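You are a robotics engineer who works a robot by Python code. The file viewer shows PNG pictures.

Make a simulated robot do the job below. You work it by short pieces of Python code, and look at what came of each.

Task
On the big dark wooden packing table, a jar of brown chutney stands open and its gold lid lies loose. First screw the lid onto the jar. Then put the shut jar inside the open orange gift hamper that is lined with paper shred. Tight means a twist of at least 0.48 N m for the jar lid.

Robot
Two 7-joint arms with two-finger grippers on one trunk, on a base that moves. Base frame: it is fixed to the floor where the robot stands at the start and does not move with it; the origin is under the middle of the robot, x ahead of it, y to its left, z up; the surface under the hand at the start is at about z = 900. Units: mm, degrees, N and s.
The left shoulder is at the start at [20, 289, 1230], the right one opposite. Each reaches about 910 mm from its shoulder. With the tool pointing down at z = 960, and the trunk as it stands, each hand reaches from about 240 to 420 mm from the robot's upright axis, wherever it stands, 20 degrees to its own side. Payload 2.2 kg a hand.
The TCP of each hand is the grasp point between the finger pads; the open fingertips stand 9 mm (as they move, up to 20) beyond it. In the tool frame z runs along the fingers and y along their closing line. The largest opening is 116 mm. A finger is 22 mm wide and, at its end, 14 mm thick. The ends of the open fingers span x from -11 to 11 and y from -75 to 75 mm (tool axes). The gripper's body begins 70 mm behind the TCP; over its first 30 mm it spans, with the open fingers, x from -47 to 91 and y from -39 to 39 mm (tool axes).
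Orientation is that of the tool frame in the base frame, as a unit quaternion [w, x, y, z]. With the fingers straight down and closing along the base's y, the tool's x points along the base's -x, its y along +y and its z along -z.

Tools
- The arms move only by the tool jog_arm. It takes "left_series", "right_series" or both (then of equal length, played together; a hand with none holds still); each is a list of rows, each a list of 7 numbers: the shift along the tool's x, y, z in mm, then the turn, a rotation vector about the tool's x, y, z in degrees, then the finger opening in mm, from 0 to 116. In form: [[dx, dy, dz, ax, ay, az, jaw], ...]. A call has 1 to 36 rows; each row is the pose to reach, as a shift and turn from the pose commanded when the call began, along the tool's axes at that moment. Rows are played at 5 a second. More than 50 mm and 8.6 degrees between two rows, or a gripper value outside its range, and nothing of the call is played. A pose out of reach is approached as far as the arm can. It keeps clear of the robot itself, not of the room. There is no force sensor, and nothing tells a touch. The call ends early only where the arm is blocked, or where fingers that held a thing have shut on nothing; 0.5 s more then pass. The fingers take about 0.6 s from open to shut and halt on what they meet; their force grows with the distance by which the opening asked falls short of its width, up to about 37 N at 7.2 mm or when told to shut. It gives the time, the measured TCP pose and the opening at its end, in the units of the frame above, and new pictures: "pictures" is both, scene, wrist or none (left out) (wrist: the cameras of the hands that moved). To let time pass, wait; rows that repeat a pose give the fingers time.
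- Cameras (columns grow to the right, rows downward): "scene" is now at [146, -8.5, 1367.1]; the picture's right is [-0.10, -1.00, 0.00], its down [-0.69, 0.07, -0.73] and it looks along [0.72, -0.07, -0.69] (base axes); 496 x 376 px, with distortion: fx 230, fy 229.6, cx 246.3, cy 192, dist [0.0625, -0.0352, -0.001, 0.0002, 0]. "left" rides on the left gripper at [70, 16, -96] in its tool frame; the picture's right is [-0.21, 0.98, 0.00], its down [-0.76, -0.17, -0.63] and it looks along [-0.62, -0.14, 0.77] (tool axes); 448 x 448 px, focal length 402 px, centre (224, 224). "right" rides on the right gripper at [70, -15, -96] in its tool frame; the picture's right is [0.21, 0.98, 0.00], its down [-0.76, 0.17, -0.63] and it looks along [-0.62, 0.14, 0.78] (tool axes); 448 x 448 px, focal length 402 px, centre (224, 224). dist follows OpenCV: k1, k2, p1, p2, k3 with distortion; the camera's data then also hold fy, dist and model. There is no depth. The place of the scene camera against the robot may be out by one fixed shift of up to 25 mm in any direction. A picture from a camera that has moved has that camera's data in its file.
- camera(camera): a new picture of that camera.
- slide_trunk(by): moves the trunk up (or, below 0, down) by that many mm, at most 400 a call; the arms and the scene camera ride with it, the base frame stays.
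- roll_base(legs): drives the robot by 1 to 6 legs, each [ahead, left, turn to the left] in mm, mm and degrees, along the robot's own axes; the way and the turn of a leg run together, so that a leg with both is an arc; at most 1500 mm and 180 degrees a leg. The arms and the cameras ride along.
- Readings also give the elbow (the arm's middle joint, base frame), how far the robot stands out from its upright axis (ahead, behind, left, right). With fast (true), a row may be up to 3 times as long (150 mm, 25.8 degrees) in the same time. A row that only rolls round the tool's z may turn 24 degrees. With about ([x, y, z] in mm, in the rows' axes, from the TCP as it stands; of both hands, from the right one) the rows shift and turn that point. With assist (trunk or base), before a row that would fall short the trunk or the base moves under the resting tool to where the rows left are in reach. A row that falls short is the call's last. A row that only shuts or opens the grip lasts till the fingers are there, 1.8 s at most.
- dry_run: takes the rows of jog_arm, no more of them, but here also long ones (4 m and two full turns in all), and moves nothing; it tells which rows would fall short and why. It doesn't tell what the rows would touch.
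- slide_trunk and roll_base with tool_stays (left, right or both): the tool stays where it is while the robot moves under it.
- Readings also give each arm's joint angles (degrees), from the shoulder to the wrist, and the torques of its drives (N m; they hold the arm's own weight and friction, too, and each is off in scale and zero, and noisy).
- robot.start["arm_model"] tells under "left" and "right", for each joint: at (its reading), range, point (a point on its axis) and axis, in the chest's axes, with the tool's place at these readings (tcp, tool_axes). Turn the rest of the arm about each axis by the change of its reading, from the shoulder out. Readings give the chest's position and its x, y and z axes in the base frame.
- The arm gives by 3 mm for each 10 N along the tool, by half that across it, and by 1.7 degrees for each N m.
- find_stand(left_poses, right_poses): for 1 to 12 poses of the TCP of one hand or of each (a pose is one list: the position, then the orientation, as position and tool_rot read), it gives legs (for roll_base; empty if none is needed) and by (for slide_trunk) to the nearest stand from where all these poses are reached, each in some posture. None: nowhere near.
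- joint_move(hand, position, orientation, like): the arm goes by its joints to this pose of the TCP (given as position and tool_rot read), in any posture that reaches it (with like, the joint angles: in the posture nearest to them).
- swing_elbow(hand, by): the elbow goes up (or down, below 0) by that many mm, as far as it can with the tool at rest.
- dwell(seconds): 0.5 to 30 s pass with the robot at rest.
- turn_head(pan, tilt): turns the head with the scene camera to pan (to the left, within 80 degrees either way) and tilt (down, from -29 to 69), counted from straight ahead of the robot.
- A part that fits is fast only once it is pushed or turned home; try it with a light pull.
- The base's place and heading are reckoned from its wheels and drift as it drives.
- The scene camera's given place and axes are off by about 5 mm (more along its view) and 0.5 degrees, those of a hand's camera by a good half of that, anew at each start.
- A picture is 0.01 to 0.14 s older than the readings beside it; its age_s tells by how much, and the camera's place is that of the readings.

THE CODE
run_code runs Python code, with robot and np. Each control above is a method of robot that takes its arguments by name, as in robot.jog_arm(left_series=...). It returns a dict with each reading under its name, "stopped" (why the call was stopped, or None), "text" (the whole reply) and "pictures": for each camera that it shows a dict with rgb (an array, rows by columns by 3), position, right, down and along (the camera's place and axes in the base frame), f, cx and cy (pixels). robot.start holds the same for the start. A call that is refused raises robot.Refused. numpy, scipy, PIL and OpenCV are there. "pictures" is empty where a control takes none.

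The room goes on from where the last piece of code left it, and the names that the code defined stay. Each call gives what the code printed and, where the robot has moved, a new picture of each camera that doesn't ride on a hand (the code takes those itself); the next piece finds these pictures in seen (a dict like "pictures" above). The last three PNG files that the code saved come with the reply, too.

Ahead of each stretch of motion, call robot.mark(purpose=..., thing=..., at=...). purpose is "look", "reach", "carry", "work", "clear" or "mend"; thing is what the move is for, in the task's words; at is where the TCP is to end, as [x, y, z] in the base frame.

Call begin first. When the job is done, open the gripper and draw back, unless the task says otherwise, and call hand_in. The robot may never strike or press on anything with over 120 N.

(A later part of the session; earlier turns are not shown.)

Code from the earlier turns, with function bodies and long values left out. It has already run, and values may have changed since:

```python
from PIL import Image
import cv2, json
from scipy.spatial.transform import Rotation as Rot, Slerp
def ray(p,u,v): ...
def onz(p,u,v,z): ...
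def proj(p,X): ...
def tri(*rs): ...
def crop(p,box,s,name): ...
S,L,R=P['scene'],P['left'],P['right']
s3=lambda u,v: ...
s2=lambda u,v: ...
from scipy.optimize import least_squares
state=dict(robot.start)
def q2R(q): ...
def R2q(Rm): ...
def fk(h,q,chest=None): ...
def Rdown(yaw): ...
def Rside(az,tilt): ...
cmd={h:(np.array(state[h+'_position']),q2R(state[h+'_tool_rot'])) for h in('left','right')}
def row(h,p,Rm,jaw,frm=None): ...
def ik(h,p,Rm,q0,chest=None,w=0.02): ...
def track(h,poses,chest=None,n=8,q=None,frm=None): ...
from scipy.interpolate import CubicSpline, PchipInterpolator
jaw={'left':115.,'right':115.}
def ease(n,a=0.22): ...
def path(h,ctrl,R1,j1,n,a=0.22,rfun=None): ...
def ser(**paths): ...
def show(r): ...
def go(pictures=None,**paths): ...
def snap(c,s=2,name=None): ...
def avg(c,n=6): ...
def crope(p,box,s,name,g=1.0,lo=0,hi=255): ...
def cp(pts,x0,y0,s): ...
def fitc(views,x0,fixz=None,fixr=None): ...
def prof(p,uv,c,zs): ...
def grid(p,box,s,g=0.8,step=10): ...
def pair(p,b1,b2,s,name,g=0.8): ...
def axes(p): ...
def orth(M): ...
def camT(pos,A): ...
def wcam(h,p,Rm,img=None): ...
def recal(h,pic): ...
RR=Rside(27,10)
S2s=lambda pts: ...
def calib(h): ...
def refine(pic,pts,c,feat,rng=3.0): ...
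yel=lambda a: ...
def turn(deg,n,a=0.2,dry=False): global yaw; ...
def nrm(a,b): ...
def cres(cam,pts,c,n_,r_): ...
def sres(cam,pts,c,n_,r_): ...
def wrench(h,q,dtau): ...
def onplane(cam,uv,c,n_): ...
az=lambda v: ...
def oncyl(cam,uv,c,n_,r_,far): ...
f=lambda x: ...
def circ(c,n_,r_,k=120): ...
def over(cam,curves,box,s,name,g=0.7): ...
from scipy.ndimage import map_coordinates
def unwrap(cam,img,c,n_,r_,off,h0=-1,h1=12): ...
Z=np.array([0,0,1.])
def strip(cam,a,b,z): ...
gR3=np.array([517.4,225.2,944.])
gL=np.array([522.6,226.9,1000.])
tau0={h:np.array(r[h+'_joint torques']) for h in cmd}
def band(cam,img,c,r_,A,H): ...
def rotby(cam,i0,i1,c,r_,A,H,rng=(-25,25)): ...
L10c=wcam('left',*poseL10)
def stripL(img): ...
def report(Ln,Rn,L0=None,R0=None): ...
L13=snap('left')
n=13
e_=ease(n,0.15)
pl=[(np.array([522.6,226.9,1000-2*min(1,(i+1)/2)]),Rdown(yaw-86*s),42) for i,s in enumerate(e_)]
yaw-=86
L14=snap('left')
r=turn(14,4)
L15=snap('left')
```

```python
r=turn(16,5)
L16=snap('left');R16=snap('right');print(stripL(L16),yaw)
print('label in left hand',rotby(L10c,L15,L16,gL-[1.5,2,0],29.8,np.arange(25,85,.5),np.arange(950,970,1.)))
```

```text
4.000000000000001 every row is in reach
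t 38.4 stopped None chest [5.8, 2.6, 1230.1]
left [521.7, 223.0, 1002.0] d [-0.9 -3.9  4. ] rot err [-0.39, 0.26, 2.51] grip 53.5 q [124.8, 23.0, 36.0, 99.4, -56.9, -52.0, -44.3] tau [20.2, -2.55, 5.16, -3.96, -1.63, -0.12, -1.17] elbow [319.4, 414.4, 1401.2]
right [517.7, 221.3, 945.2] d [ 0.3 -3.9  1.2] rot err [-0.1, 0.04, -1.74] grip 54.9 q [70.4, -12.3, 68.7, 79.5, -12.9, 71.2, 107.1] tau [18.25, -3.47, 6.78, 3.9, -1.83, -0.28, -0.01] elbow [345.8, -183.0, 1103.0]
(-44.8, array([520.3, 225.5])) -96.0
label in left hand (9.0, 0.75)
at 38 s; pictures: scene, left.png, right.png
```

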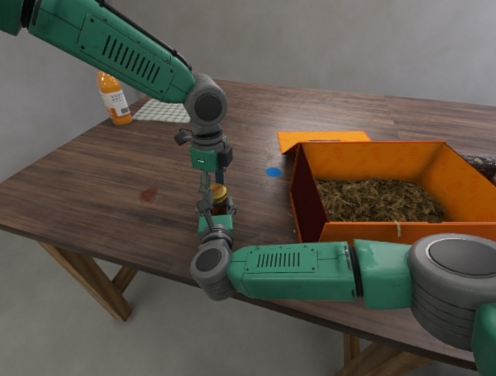

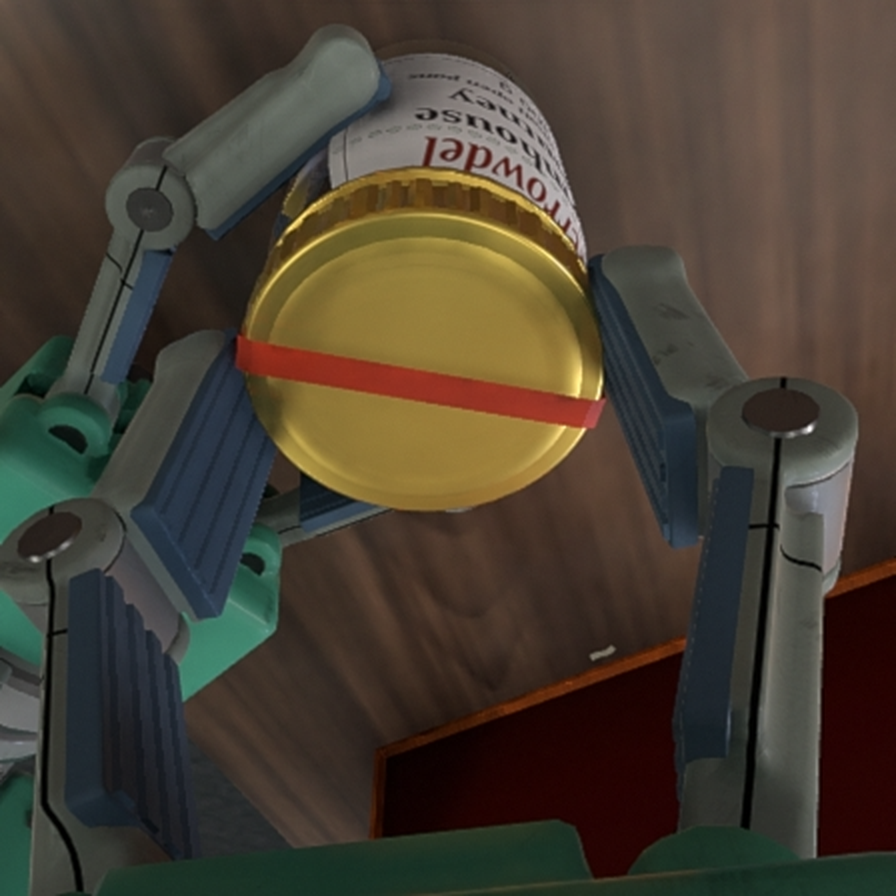

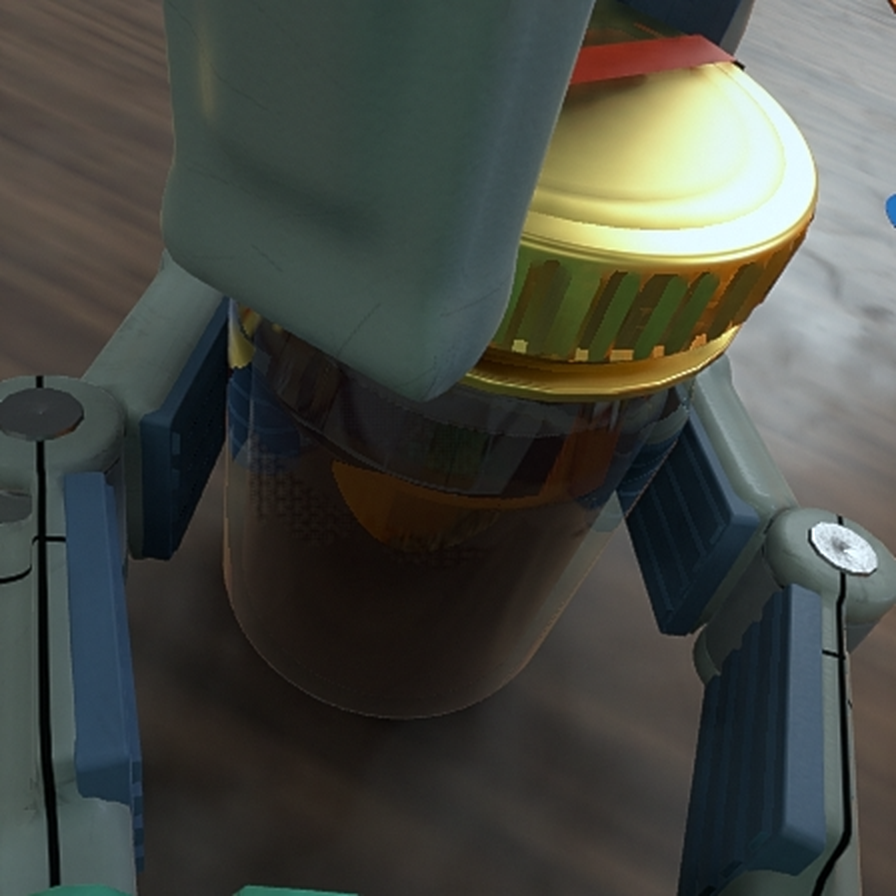

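```python
Rc=wcam('right',robot.start['right_position'],Rdown(0),R);Lc=wcam('left',robot.start['left_position'],Rdown(0),L)
# scene camera shift from known points
known=[(np.array([514,385,910.]),S,s3(170,709)),(np.array([538,234,976.]),S,s3(351,615)),(np.array([759,124,900.]),S,s3(547,507)),(onz(Lc,*s2(421,641),903),S,s3(531,384))]
def sh(p,d): q=dict(p);q['position']=p['position']+d;return q
s=least_squares(lambda d:np.concatenate([proj(sh(p,d),X)[0]-uv for X,p,uv in known]),[0,0,0]);dS=s.x;print('shift',dS,s.fun)
Sc=sh(S,dS)
BL=tri(ray(Sc,*s3(588,403)),ray(Rc,*s2(634,501)));BR=tri(ray(Sc,*s3(940,328)),ray(Rc,*s2(25,546)));print(BL,BR)
zt=(BL[0][2]+BR[0][2])/2
cor=[onz(Sc,*s3(*uv),zt) for uv in ((703,610),(1160,470),(940,328),(588,403))];print(cor,np.mean(cor,0))
print('shred on rim',tri(ray(Sc,*s3(868,555)),ray(Rc,*s2(352,27))))
bl,br=onz(Rc,*s2(624,498),zt),onz(Rc,*s2(36,540),zt);nb=np.cross(br-bl,Z);nb/=np.linalg.norm(nb)
print('shred at back wall',[onplane(Rc,s2(*uv),bl,nb) for uv in((110,410),(200,413),(280,410),(360,398),(450,391),(540,396),(588,385))])
print('by scene',[onplane(Sc,s3(*uv),bl,nb) for uv in((660,494),(750,480),(820,457),(900,449))])
from scipy.ndimage import gaussian_filter as gfl
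def ortho(cam,img,c,z,half=40,st=1.5):
    g=np.arange(-half,half,st);X,Y=np.meshgrid(g+c[0],g+c[1]);uv=proj(cam,np.stack([X.ravel(),Y.ravel(),np.full(X.size,z*1.)],1))
    o=map_coordinates(img['rgb'].astype(float).mean(2),[uv[:,1],uv[:,0]],order=1).reshape(X.shape);return gfl(o,1)-gfl(o,6)
for c in ([570,-90],[600,-130],[640,-100],[640,-180],[690,-140]):
    zs=np.arange(900,1030,2.);sc=[cv2.matchTemplate(ortho(Rc,R,c,z).astype('f'),ortho(Sc,S,c,z)[3:-3,:].astype('f'),cv2.TM_CCOEFF_NORMED).max() for z in zs];print(c,zs[np.argmax(sc)],round(max(sc),2))
for tgt in ([570,-90],[585,-110],[600,-130]):
  for y in (-96,-60):
    print(tgt,y,robot.dry_run(left_series=[row('left',[522,227,1100],Rdown(-96),42),row('left',[535,150,1190],Rdown(y),42),row('left',tgt+[1190],Rdown(y),42),row('left',tgt+[1005],Rdown(y),42)])['text'])
```

```text
shift [  0.5 -11.9  -6. ] [-0.3  0.1  0.4 -0.3  1.   0.  -1.4  0.4]
(array([ 687.9,   58.5, 1064.3]), [4.4, 4.4]) (array([ 832.4, -301.1, 1047.1]), [1.2, 1.2])
[array([ 439.6,  -27.4, 1055.7]), array([ 552.2, -379. , 1055.7]), array([ 814. , -292.3, 1055.7]), array([ 697.8,   56.6, 1055.7])] [ 625.9 -160.5 1055.7]
shred on rim (array([ 476.3, -137.6, 1058.9]), [0.8, 0.8])
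shred at back wall [array([ 813.8, -288.4,  918.2]), array([ 790.3, -218. ,  931.8]), array([ 770.7, -159.4,  936.3]), array([ 752. , -103.2,  929.3]), array([730.8, -39.7, 929.7]), array([710.3,  21.6, 944.9]), array([699.2,  55. , 936.2])]
by scene [array([716.4,   3.3, 940.8]), array([748.2, -91.9, 929. ]), array([ 774.9, -171.9,  935. ]), array([ 808.7, -273.2,  916.5])]
[570, -90] 988.0 0.24
[600, -130] 936.0 0.21
[640, -100] 942.0 0.65
[640, -180] 938.0 0.44
[690, -140] 940.0 0.66
[570, -90] -96 every row is in reach
[570, -90] -60 every row is in reach
[585, -110] -96 left hand would fall short: row 3, 4 (row 3: the arm would meet the robot's body; short by 32.0 mm and 0.0 degrees; another posture of the arm reaches the last pose; with assist the robot looks for a place from which the rows are in reach)
[585, -110] -60 left hand would fall short: row 3, 4 (row 3: the arm would meet the robot's body; short by 21.0 mm and 0.0 degrees; the last pose is in reach with the trunk moved by 50.0 mm; with assist the robot looks for a place from which the rows are in reach)
[600, -130] -96 left hand would fall short: row 3, 4 (row 3: the arm would meet the robot's body; short by 58.0 mm and 0.0 degrees; no clear posture reaches the last pose from here; it does with the base 100.0 mm ahead and 0.0 to the left; it does with the tool turned by [-23.0, -19.0, 0.0] degrees about the base axes; with assist the robot looks for a place from which the rows are in reach)
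[600, -130] -60 left hand would fall short: row 3, 4 (row 3: the arm would meet the robot's body; short by 65.0 mm and 0.0 degrees; no clear posture reaches the last pose from here; it does with the base 71.0 mm ahead and -71.0 to the left; it does with the tool turned by [-8.0, -29.0, 0.0] degrees about the base axes; with assist the robot looks for a place from which the rows are in reach)
at 38 s; pictures: scene
```

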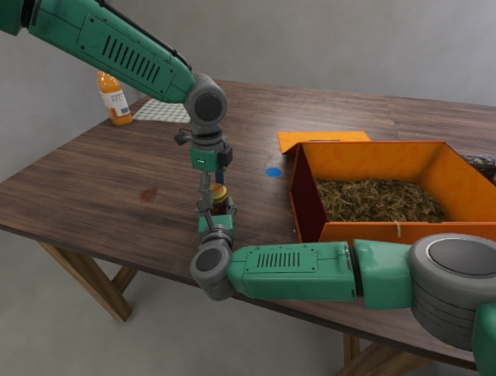

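```python
spot=np.array([568,-83.])
def spl(h,pts,R1,n,a=0.2):
    C=np.array([cmd[h][0]]+pts,float);d=np.r_[0,np.cumsum(np.linalg.norm(np.diff(C,axis=0),axis=1))]
    f=PchipInterpolator(d/d[-1],C);sl=Slerp([0,1],Rot.from_matrix([cmd[h][1],R1]))
    return [(f(s),sl(s).as_matrix(),jaw[h]) for s in np.clip(ease(n,a),0,1)]
pl=[(cmd['left'][0],cmd['left'][1],42)]*3+spl('left',[[523,226,1040],[528,190,1130],[540,95,1182],[555,0,1186],[565,-62,1172],[*spot,1130],[*spot,1080]],Rdown(-80),25)
back=gR3-80*RR[:,2]+[0,0,25]
pr=[(gR3,RR,j) for j in (60,76)];j0=jaw['right'];jaw['right']=76
pr+=path('right',[gR3-50*RR[:,2],back],RR,100,9,a=0.35);jaw['right']=j0
pr+=[pr[-1]]*(len(pl)-len(pr))
print(np.array([w[0] for w in pl]))
t=robot.dry_run(**ser(left=pl,right=pr))['text'];print(t)
if 'every row' in t:
    robot.mark(purpose='carry',thing='shut jar of brown chutney',at=[568,-83,1080])
    r=go(left=pl,right=pr);yaw=-80
    S17=snap('scene',3);L17=snap('left');poseL17=cmd['left']
```

```text
[[ 522.6  226.9  998. ]
 [ 522.6  226.9  998. ]
 [ 522.6  226.9  998. ]
 [ 522.6  226.9 1000.6]
 [ 522.6  226.8 1008.3]
 [ 522.7  226.6 1021. ]
 [ 523.   226.1 1038.5]
 [ 523.5  223.  1061.2]
 [ 524.7  214.7 1087. ]
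 [ 526.3  203.  1110.8]
 [ 528.   190.  1130. ]
 [ 530.1  173.5 1146.2]
 [ 532.7  151.8 1161.5]
 [ 535.8  127.2 1173.7]
 [ 539.   102.4 1181.1]
 [ 542.4   78.4 1183.2]
 [ 546.3   53.5 1184.7]
 [ 550.4   28.  1185.6]
 [ 554.5    2.9 1186. ]
 [ 558.8  -23.5 1183.9]
 [ 563.   -49.3 1177.7]
 [ 565.8  -67.3 1167.5]
 [ 567.7  -80.6 1143.6]
 [ 568.   -83.  1120.9]
 [ 568.   -83.  1103.5]
 [ 568.   -83.  1090.6]
 [ 568.   -83.  1082.7]
 [ 568.   -83.  1080. ]]
every row is in reach
t 45.5 stopped None chest [5.7, 0.0, 1230.1]
left [566.5, -84.8, 1080.6] d [-1.5 -1.8  0.6] rot err [0.01, -0.16, -0.18] grip 53.1 q [116.1, -17.4, 48.3, 51.1, -37.9, -73.7, -29.4] tau [25.15, 4.91, 5.5, -7.73, -0.04, -0.15, -0.03] elbow [333.4, 157.4, 1363.2]
right [446.5, 187.4, 983.4] d [-0.7 -2.   0.5] rot err [0.29, -0.16, 0.25] grip 98.5 q [72.9, -7.2, 69.1, 100.2, -12.4, 83.7, 103.7] tau [17.48, -2.11, 7.85, 3.7, -1.25, 0.08, -0.04] elbow [360.0, -216.2, 1113.3]
at 45 s; pictures: scene, scene.png, left.png
```

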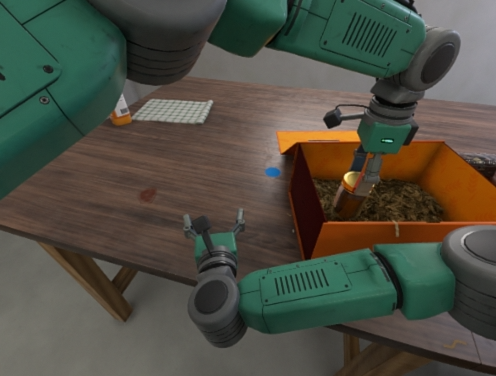

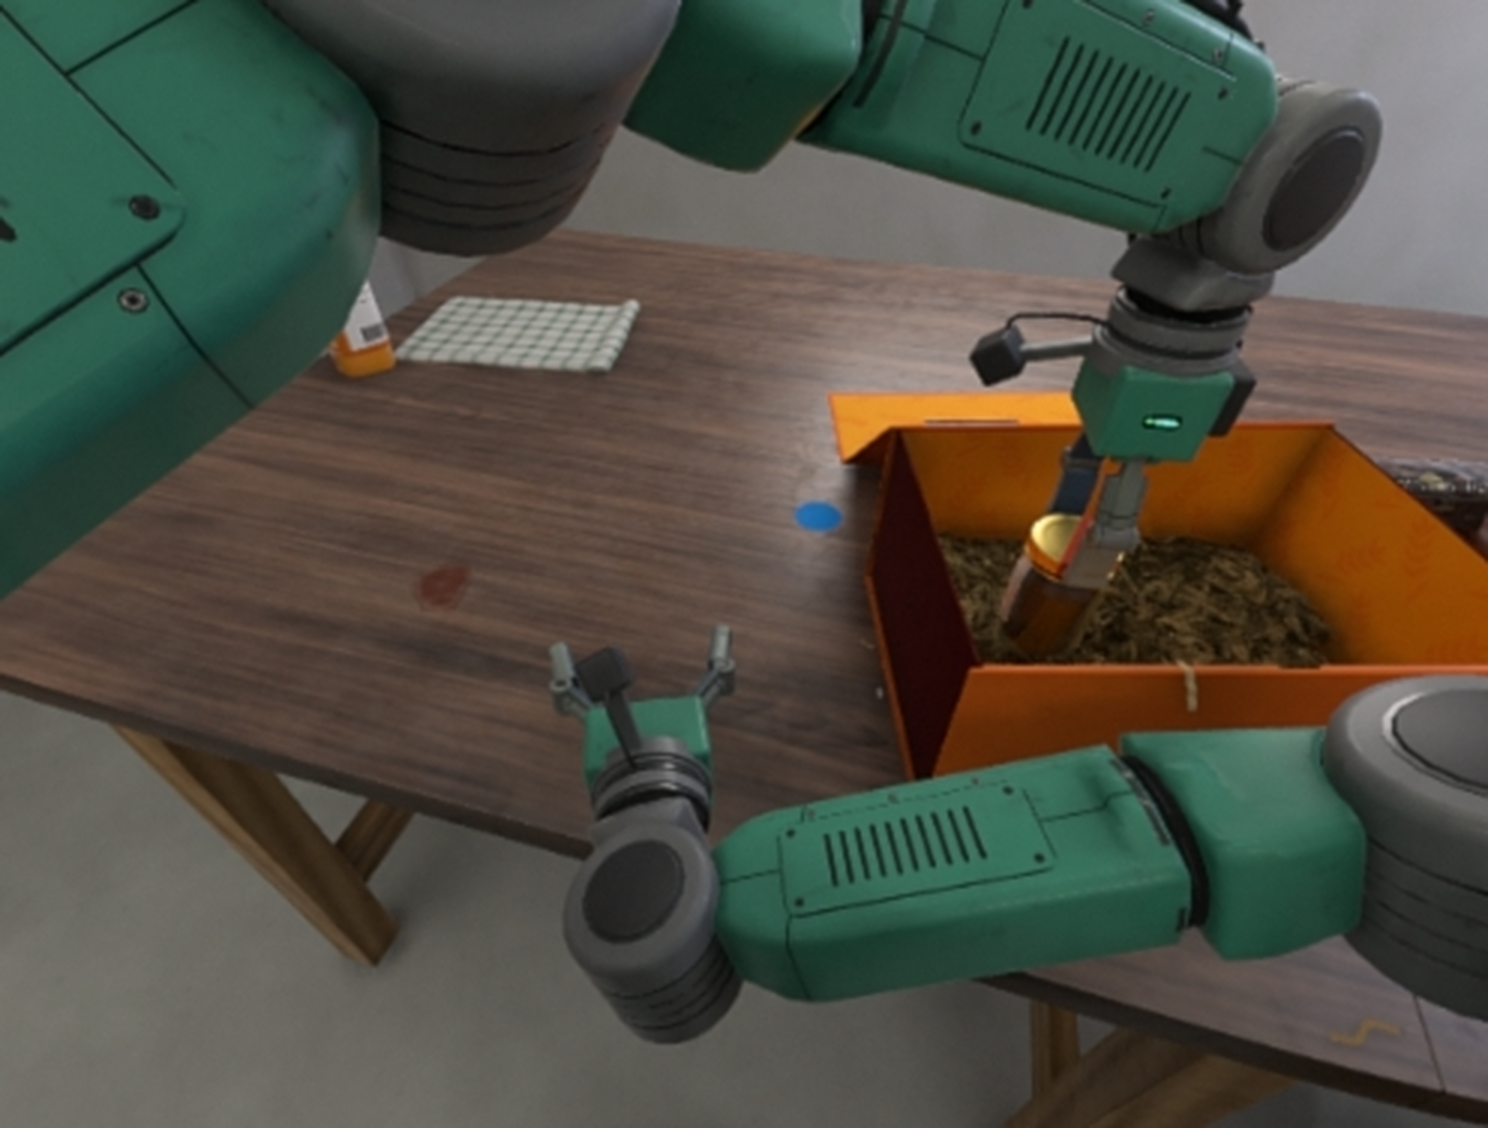

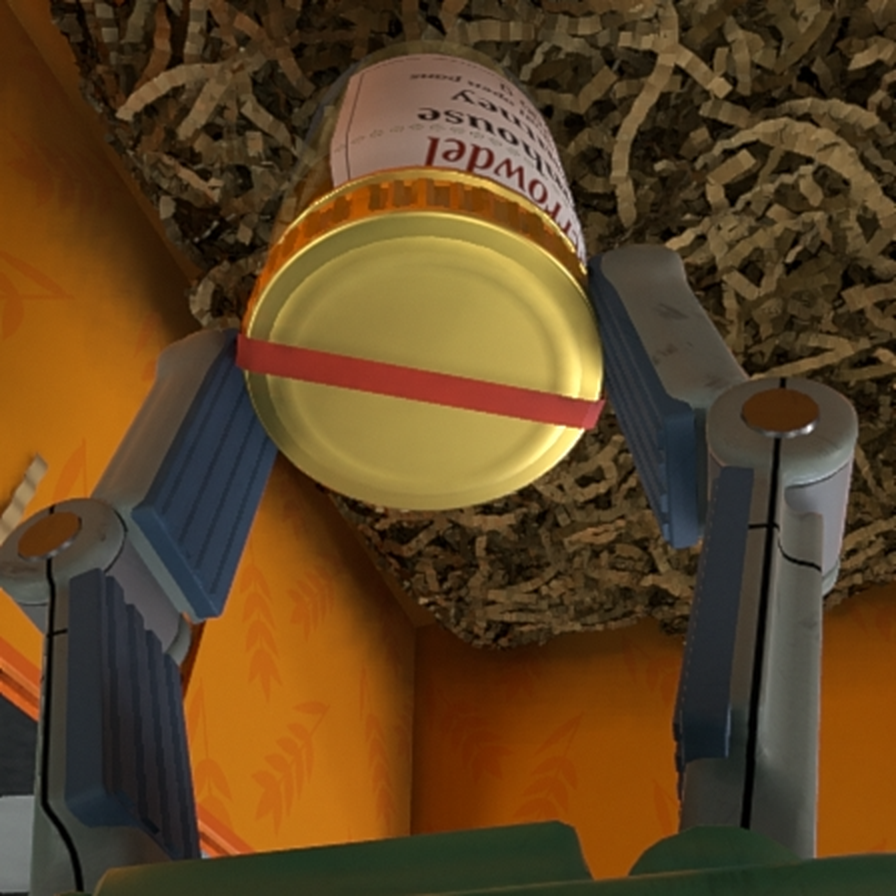

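```python
L17c=wcam('left',*poseL17,L17)
for c in ([625,-70],[640,-100],[515,-70],[570,-40],[630,-130]):
    zs=np.arange(905,975,1.);sc=[cv2.matchTemplate(ortho(Rc,R,c,z,28,1).astype('f'),ortho(L17c,L17,c,z,20,1).astype('f'),cv2.TM_CCOEFF_NORMED) for z in zs]
    cen=[m[6:11,6:11].max() for m in sc];print(c,zs[np.argmax(cen)],round(max(cen),2))
robot.mark(purpose='carry',thing='shut jar of brown chutney',at=[568,-83,1028])
r=go(left=path('left',[[568,-83,1028]],Rdown(yaw),42,7,a=0.4))
S18=snap('scene',3);L18=snap('left');poseL18=cmd['left']
```

```text
[625, -70] 969.0 0.64
[640, -100] 964.0 0.47
[515, -70] 955.0 0.81
[570, -40] 905.0 1.0
[630, -130] 943.0 0.29
t 47.4 stopped None chest [5.4, -0.2, 1230.1]
left [566.5, -85.3, 1031.3] d [-1.5 -2.3  3.3] rot err [0.1, -0.24, -0.18] grip 53.1 q [112.3, -18.1, 45.6, 52.1, -38.8, -68.9, -28.9] tau [22.43, 3.93, 4.19, -6.38, -0.06, -0.27, -0.06] elbow [344.9, 156.6, 1340.1]
right [444.7, 187.3, 984.2] d [-2.5 -2.1  1.3] rot err [0.26, -0.09, 0.07] grip 98.5 q [73.0, -7.2, 69.2, 100.2, -12.3, 83.7, 103.7] tau [16.97, -1.93, 7.45, 3.49, -1.27, -0.02, 0.07] elbow [360.0, -216.2, 1113.3]
at 48 s; pictures: scene, scene.png, left.png
```

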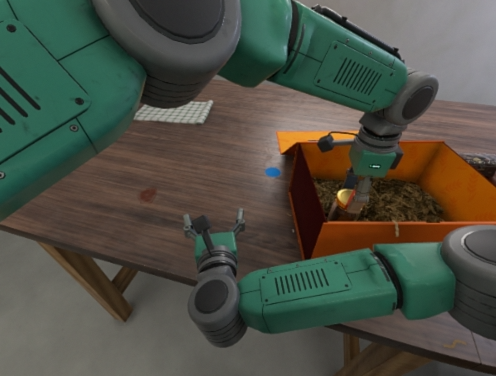

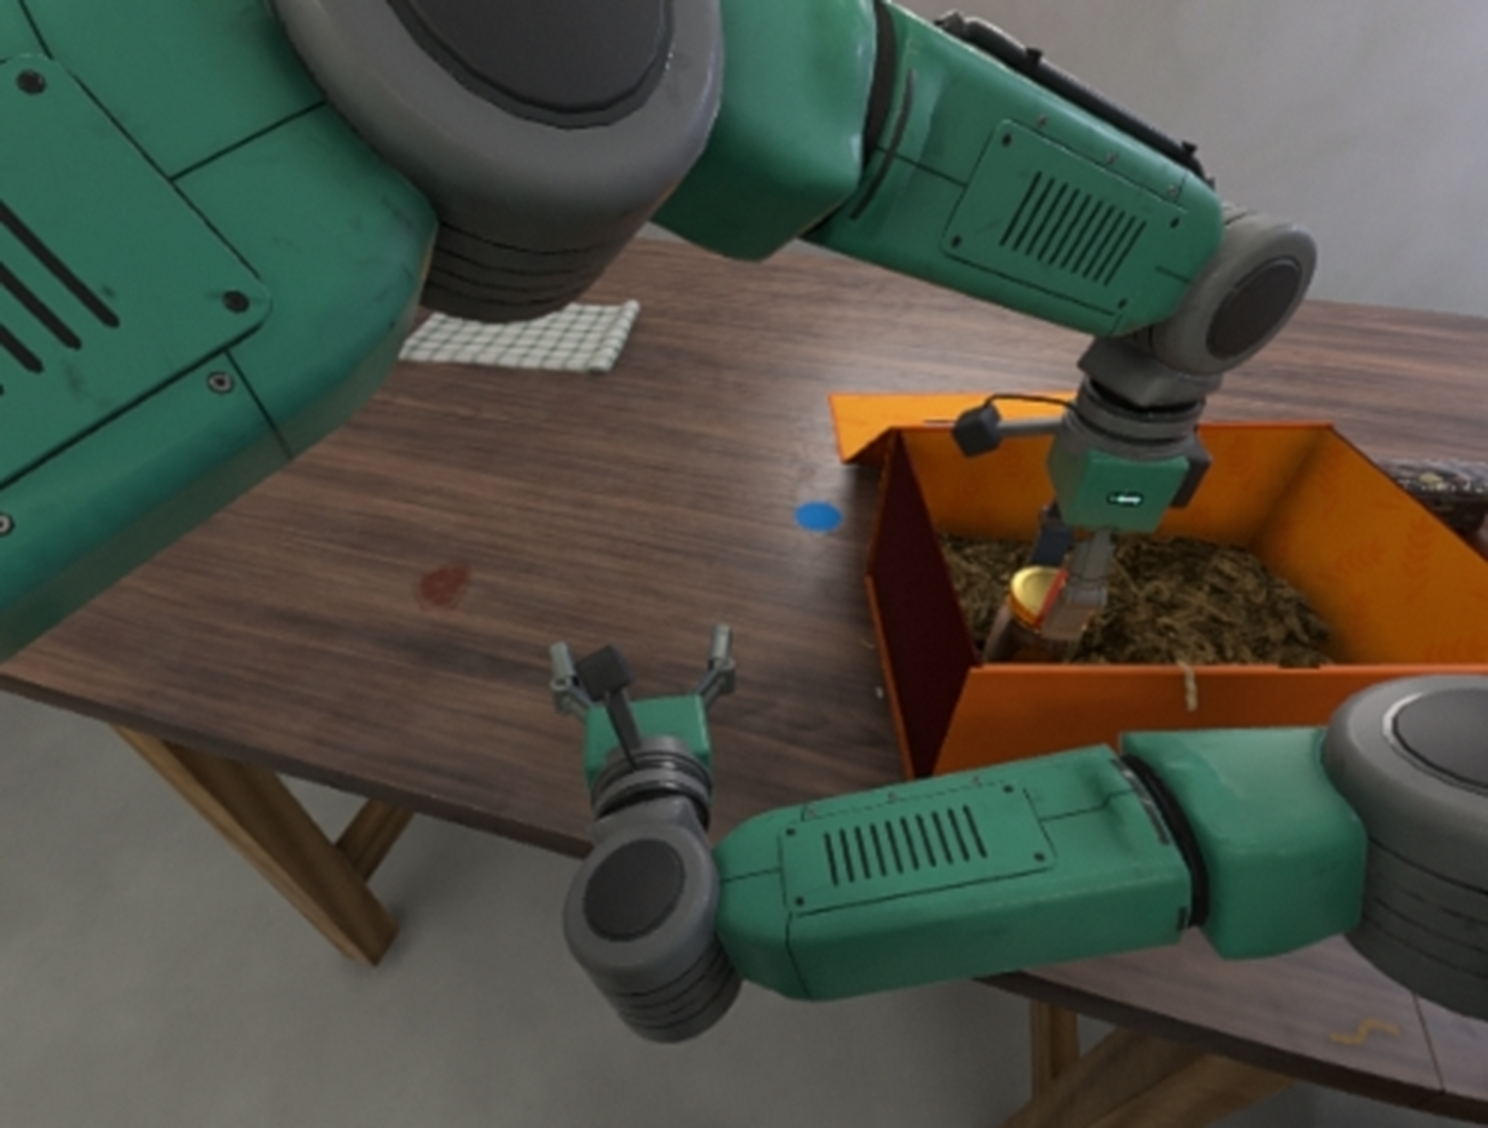

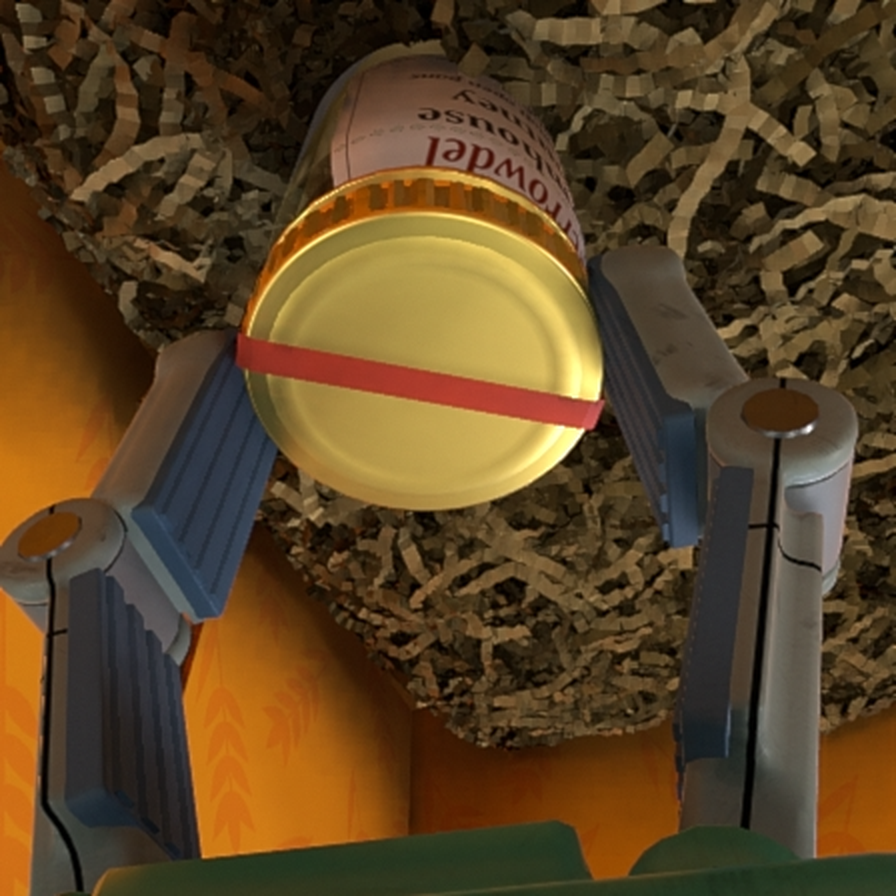

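```python
robot.mark(purpose='carry',thing='shut jar of brown chutney',at=[568,-83,1024])
r=go(left=path('left',[[568,-83,1024]],Rdown(yaw),42,2,a=0.4))
print(wrench('left',r['left_joint angles'],np.array(r['left_joint torques'])-[25.4,4.9,5.3,-7.7,-.04,-.15,-.03]))
L19=snap('left');print(recal('left',L17)[1],recal('left',L18)[1],recal('left',L19)[1])
```

```text
t 48.2 stopped None chest [5.3, -0.3, 1230.1]
left [567.1, -84.8, 1027.8] d [-0.9 -1.8  3.8] rot err [0.01, -0.16, -0.18] grip 53.1 q [111.8, -18.3, 45.4, 51.9, -38.9, -68.7, -28.9] tau [22.71, 3.29, 4.09, -5.91, -0.09, -0.18, 0.03] elbow [339.8, 156.7, 1336.1]
right [444.7, 187.3, 984.2] d [-2.5 -2.1  1.3] rot err [0.26, -0.09, 0.07] grip 98.5 q [73.0, -7.2, 69.2, 100.2, -12.3, 83.7, 103.7] tau [17.63, -2.01, 7.78, 3.32, -1.34, -0.03, 0.03] elbow [360.0, -216.2, 1113.3]
[-2.1  0.  -5.5  0.1 -0.5  0.1]
[ 567.1  -82.6 1080.8] [ 567.5  -83.1 1029.3] [ 567.4  -83.7 1027.4]
at 48 s; pictures: scene, left.png
```

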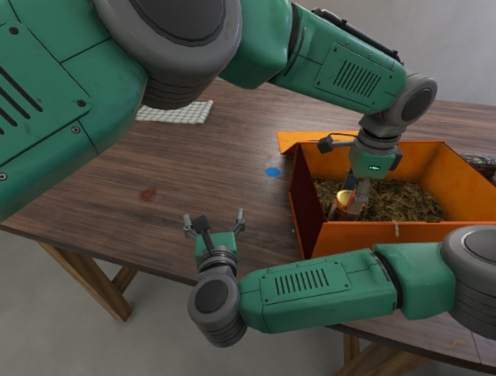

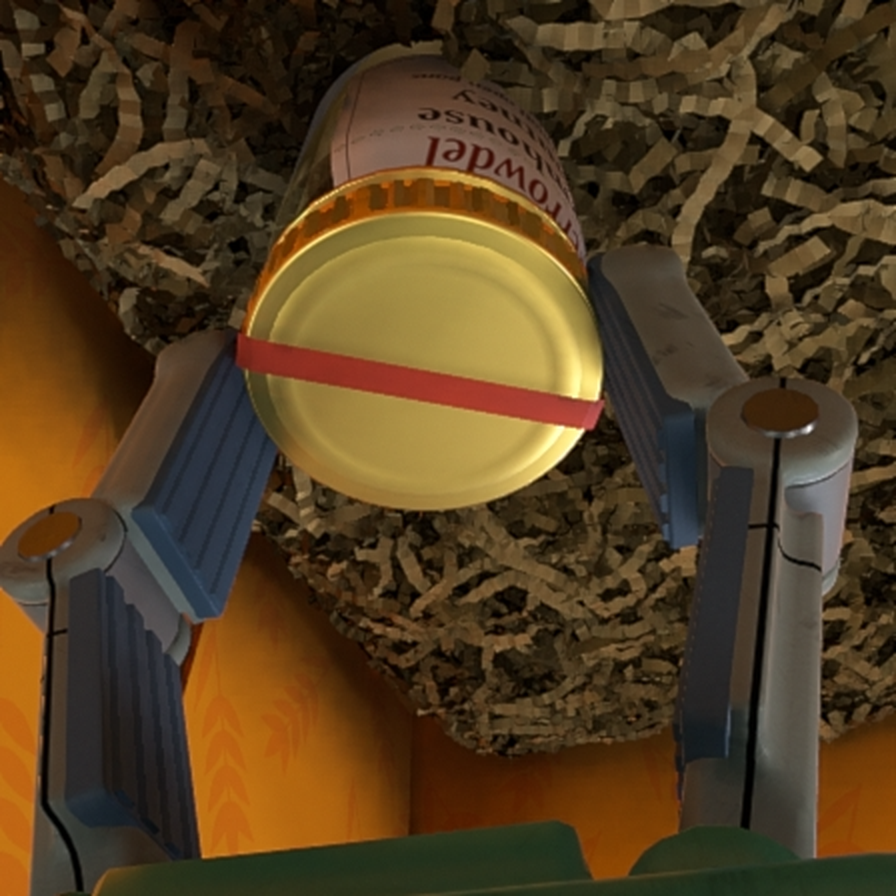

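```python
pl=[(np.array([568,-83,z]),Rdown(yaw),j) for z,j in ((1026,52),(1027,58),(1028,67),(1030,77))]
c0,j0=cmd['left'],jaw['left'];cmd['left']=(pl[-1][0],pl[-1][1]);jaw['left']=80
pl+=path('left',[[568,-83,1110],[562,-70,1165],[535,0,1180]],Rdown(yaw),95,11,a=0.35);cmd['left'],jaw['left']=c0,j0
t=robot.dry_run(**ser(left=pl))['text'];print(t);assert 'every row' in t
robot.mark(purpose='clear',thing='shut jar of brown chutney',at=[535,0,1180])
r=go(left=pl)
S20=snap('scene',3);L20=snap('left')
```

```text
every row is in reach
t 52.0 stopped None chest [5.7, 0.0, 1230.8]
left [533.2, 0.1, 1181.6] d [-1.8  0.1  1.6] rot err [-0.06, -0.25, -0.18] grip 92.9 q [131.6, -3.1, 50.6, 71.1, -35.5, -74.6, -29.3] tau [21.34, 4.06, 5.23, -6.84, -0.05, -0.13, -0.05] elbow [302.4, 243.3, 1455.6]
right [445.0, 189.1, 983.3] d [-2.2 -0.3  0.4] rot err [0.22, -0.18, 0.33] grip 98.5 q [73.0, -7.1, 69.2, 100.2, -12.3, 83.6, 103.7] tau [16.73, -2.2, 7.41, 3.73, -1.3, 0.03, 0.05] elbow [360.0, -216.2, 1113.3]
at 52 s; pictures: scene, scene.png, left.png
```

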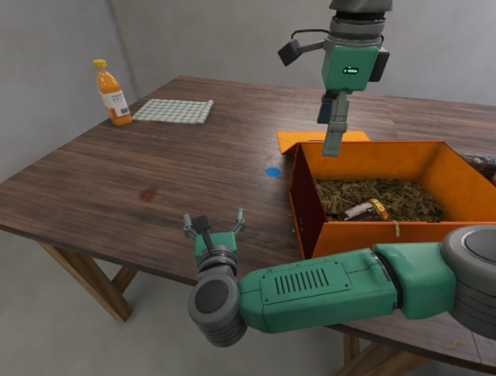

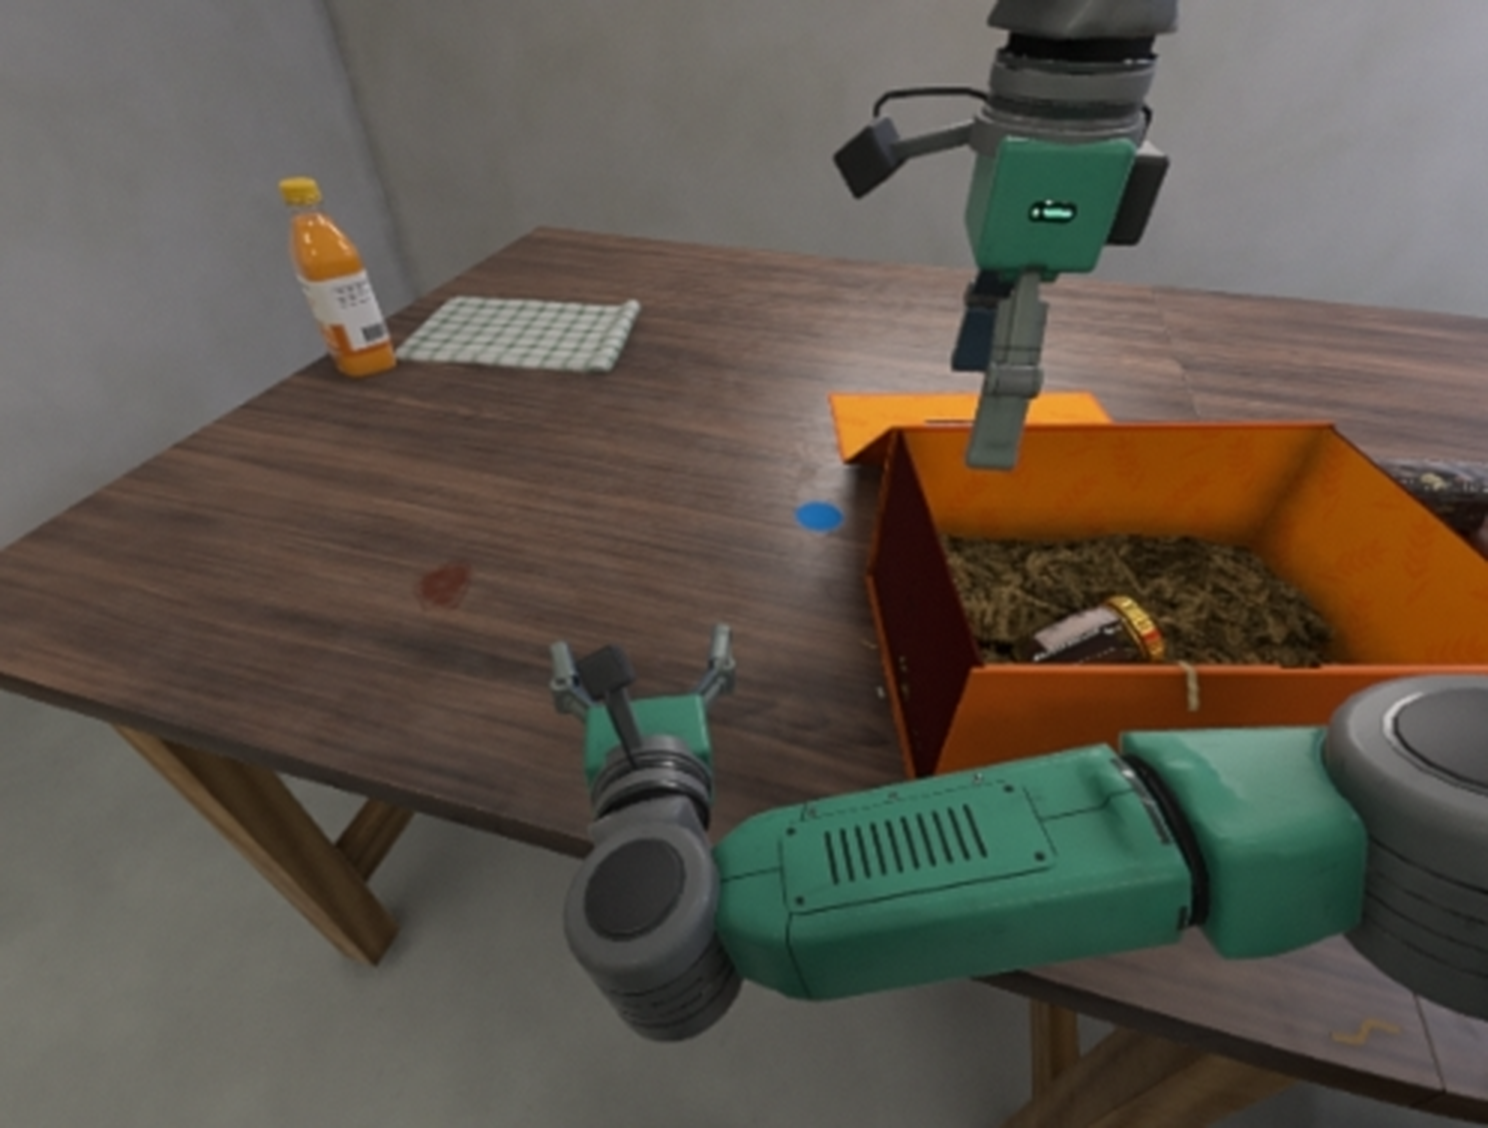

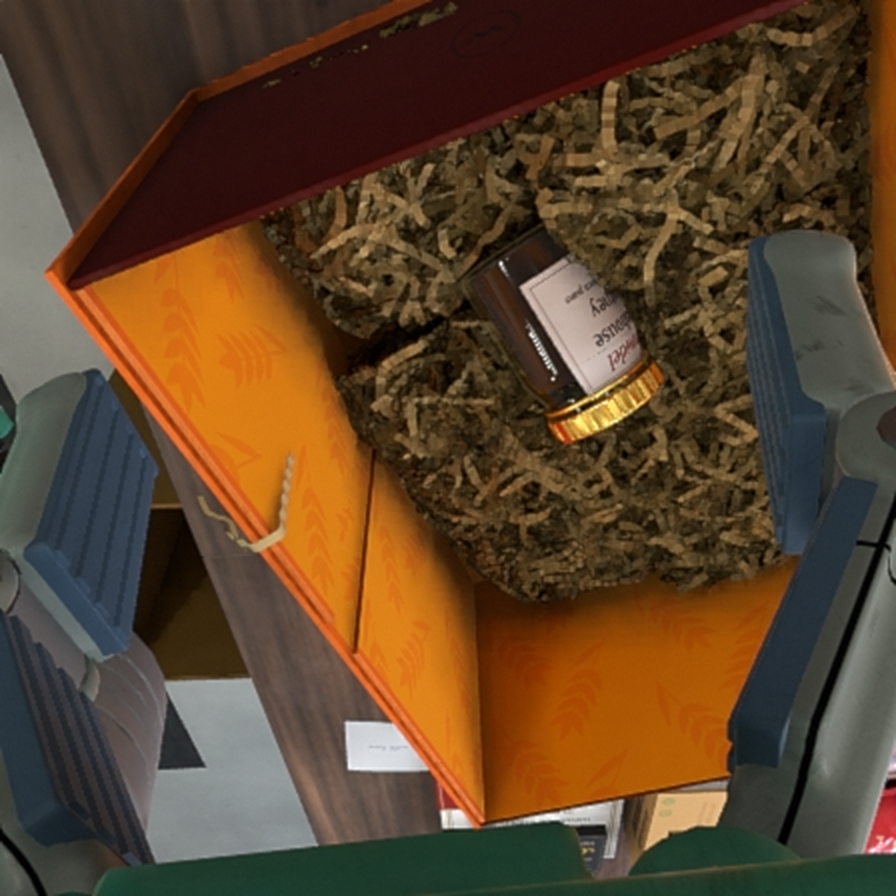

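```python
poseL20=cmd['left'];L20=avg('left',5);L20c=wcam('left',*poseL20,L20)
crope(L20,(160,70,370,260),6,'a.png',0.7)
def orthoc(cam,img,z):
    X,Y=np.meshgrid(np.arange(840,420,-.5),np.arange(70,-390,-.5),indexing='ij');uv=proj(cam,np.stack([X.ravel(),Y.ravel(),np.full(X.size,z*1.)],1))
    o=np.stack([map_coordinates(img['rgb'][...,k].astype(float),[uv[:,1],uv[:,0]],order=1) for k in range(3)],-1).reshape(*X.shape,3)
    o=np.ascontiguousarray(((o/255)**.65*255).astype(np.uint8))
    for x in range(450,840,50):
        for y in range(50,-390,-50): cv2.circle(o,(int((70-y)*2),int((840-x)*2)),2,(0,255,255),-1)
    cv2.circle(o,(int((70+83)*2),int((840-568)*2)),60,(255,0,0),1)
    return o
Image.fromarray(np.hstack([orthoc(Rc,R,945),orthoc(L20c,L20,945)])).save('b.png')
S20=avg('scene',5);crope(S20,(300,165,450,235),10,'c.png',0.7)
print(state['t'])
```

```text
52.0
at 52 s; pictures: a.png, b.png, c.png
```

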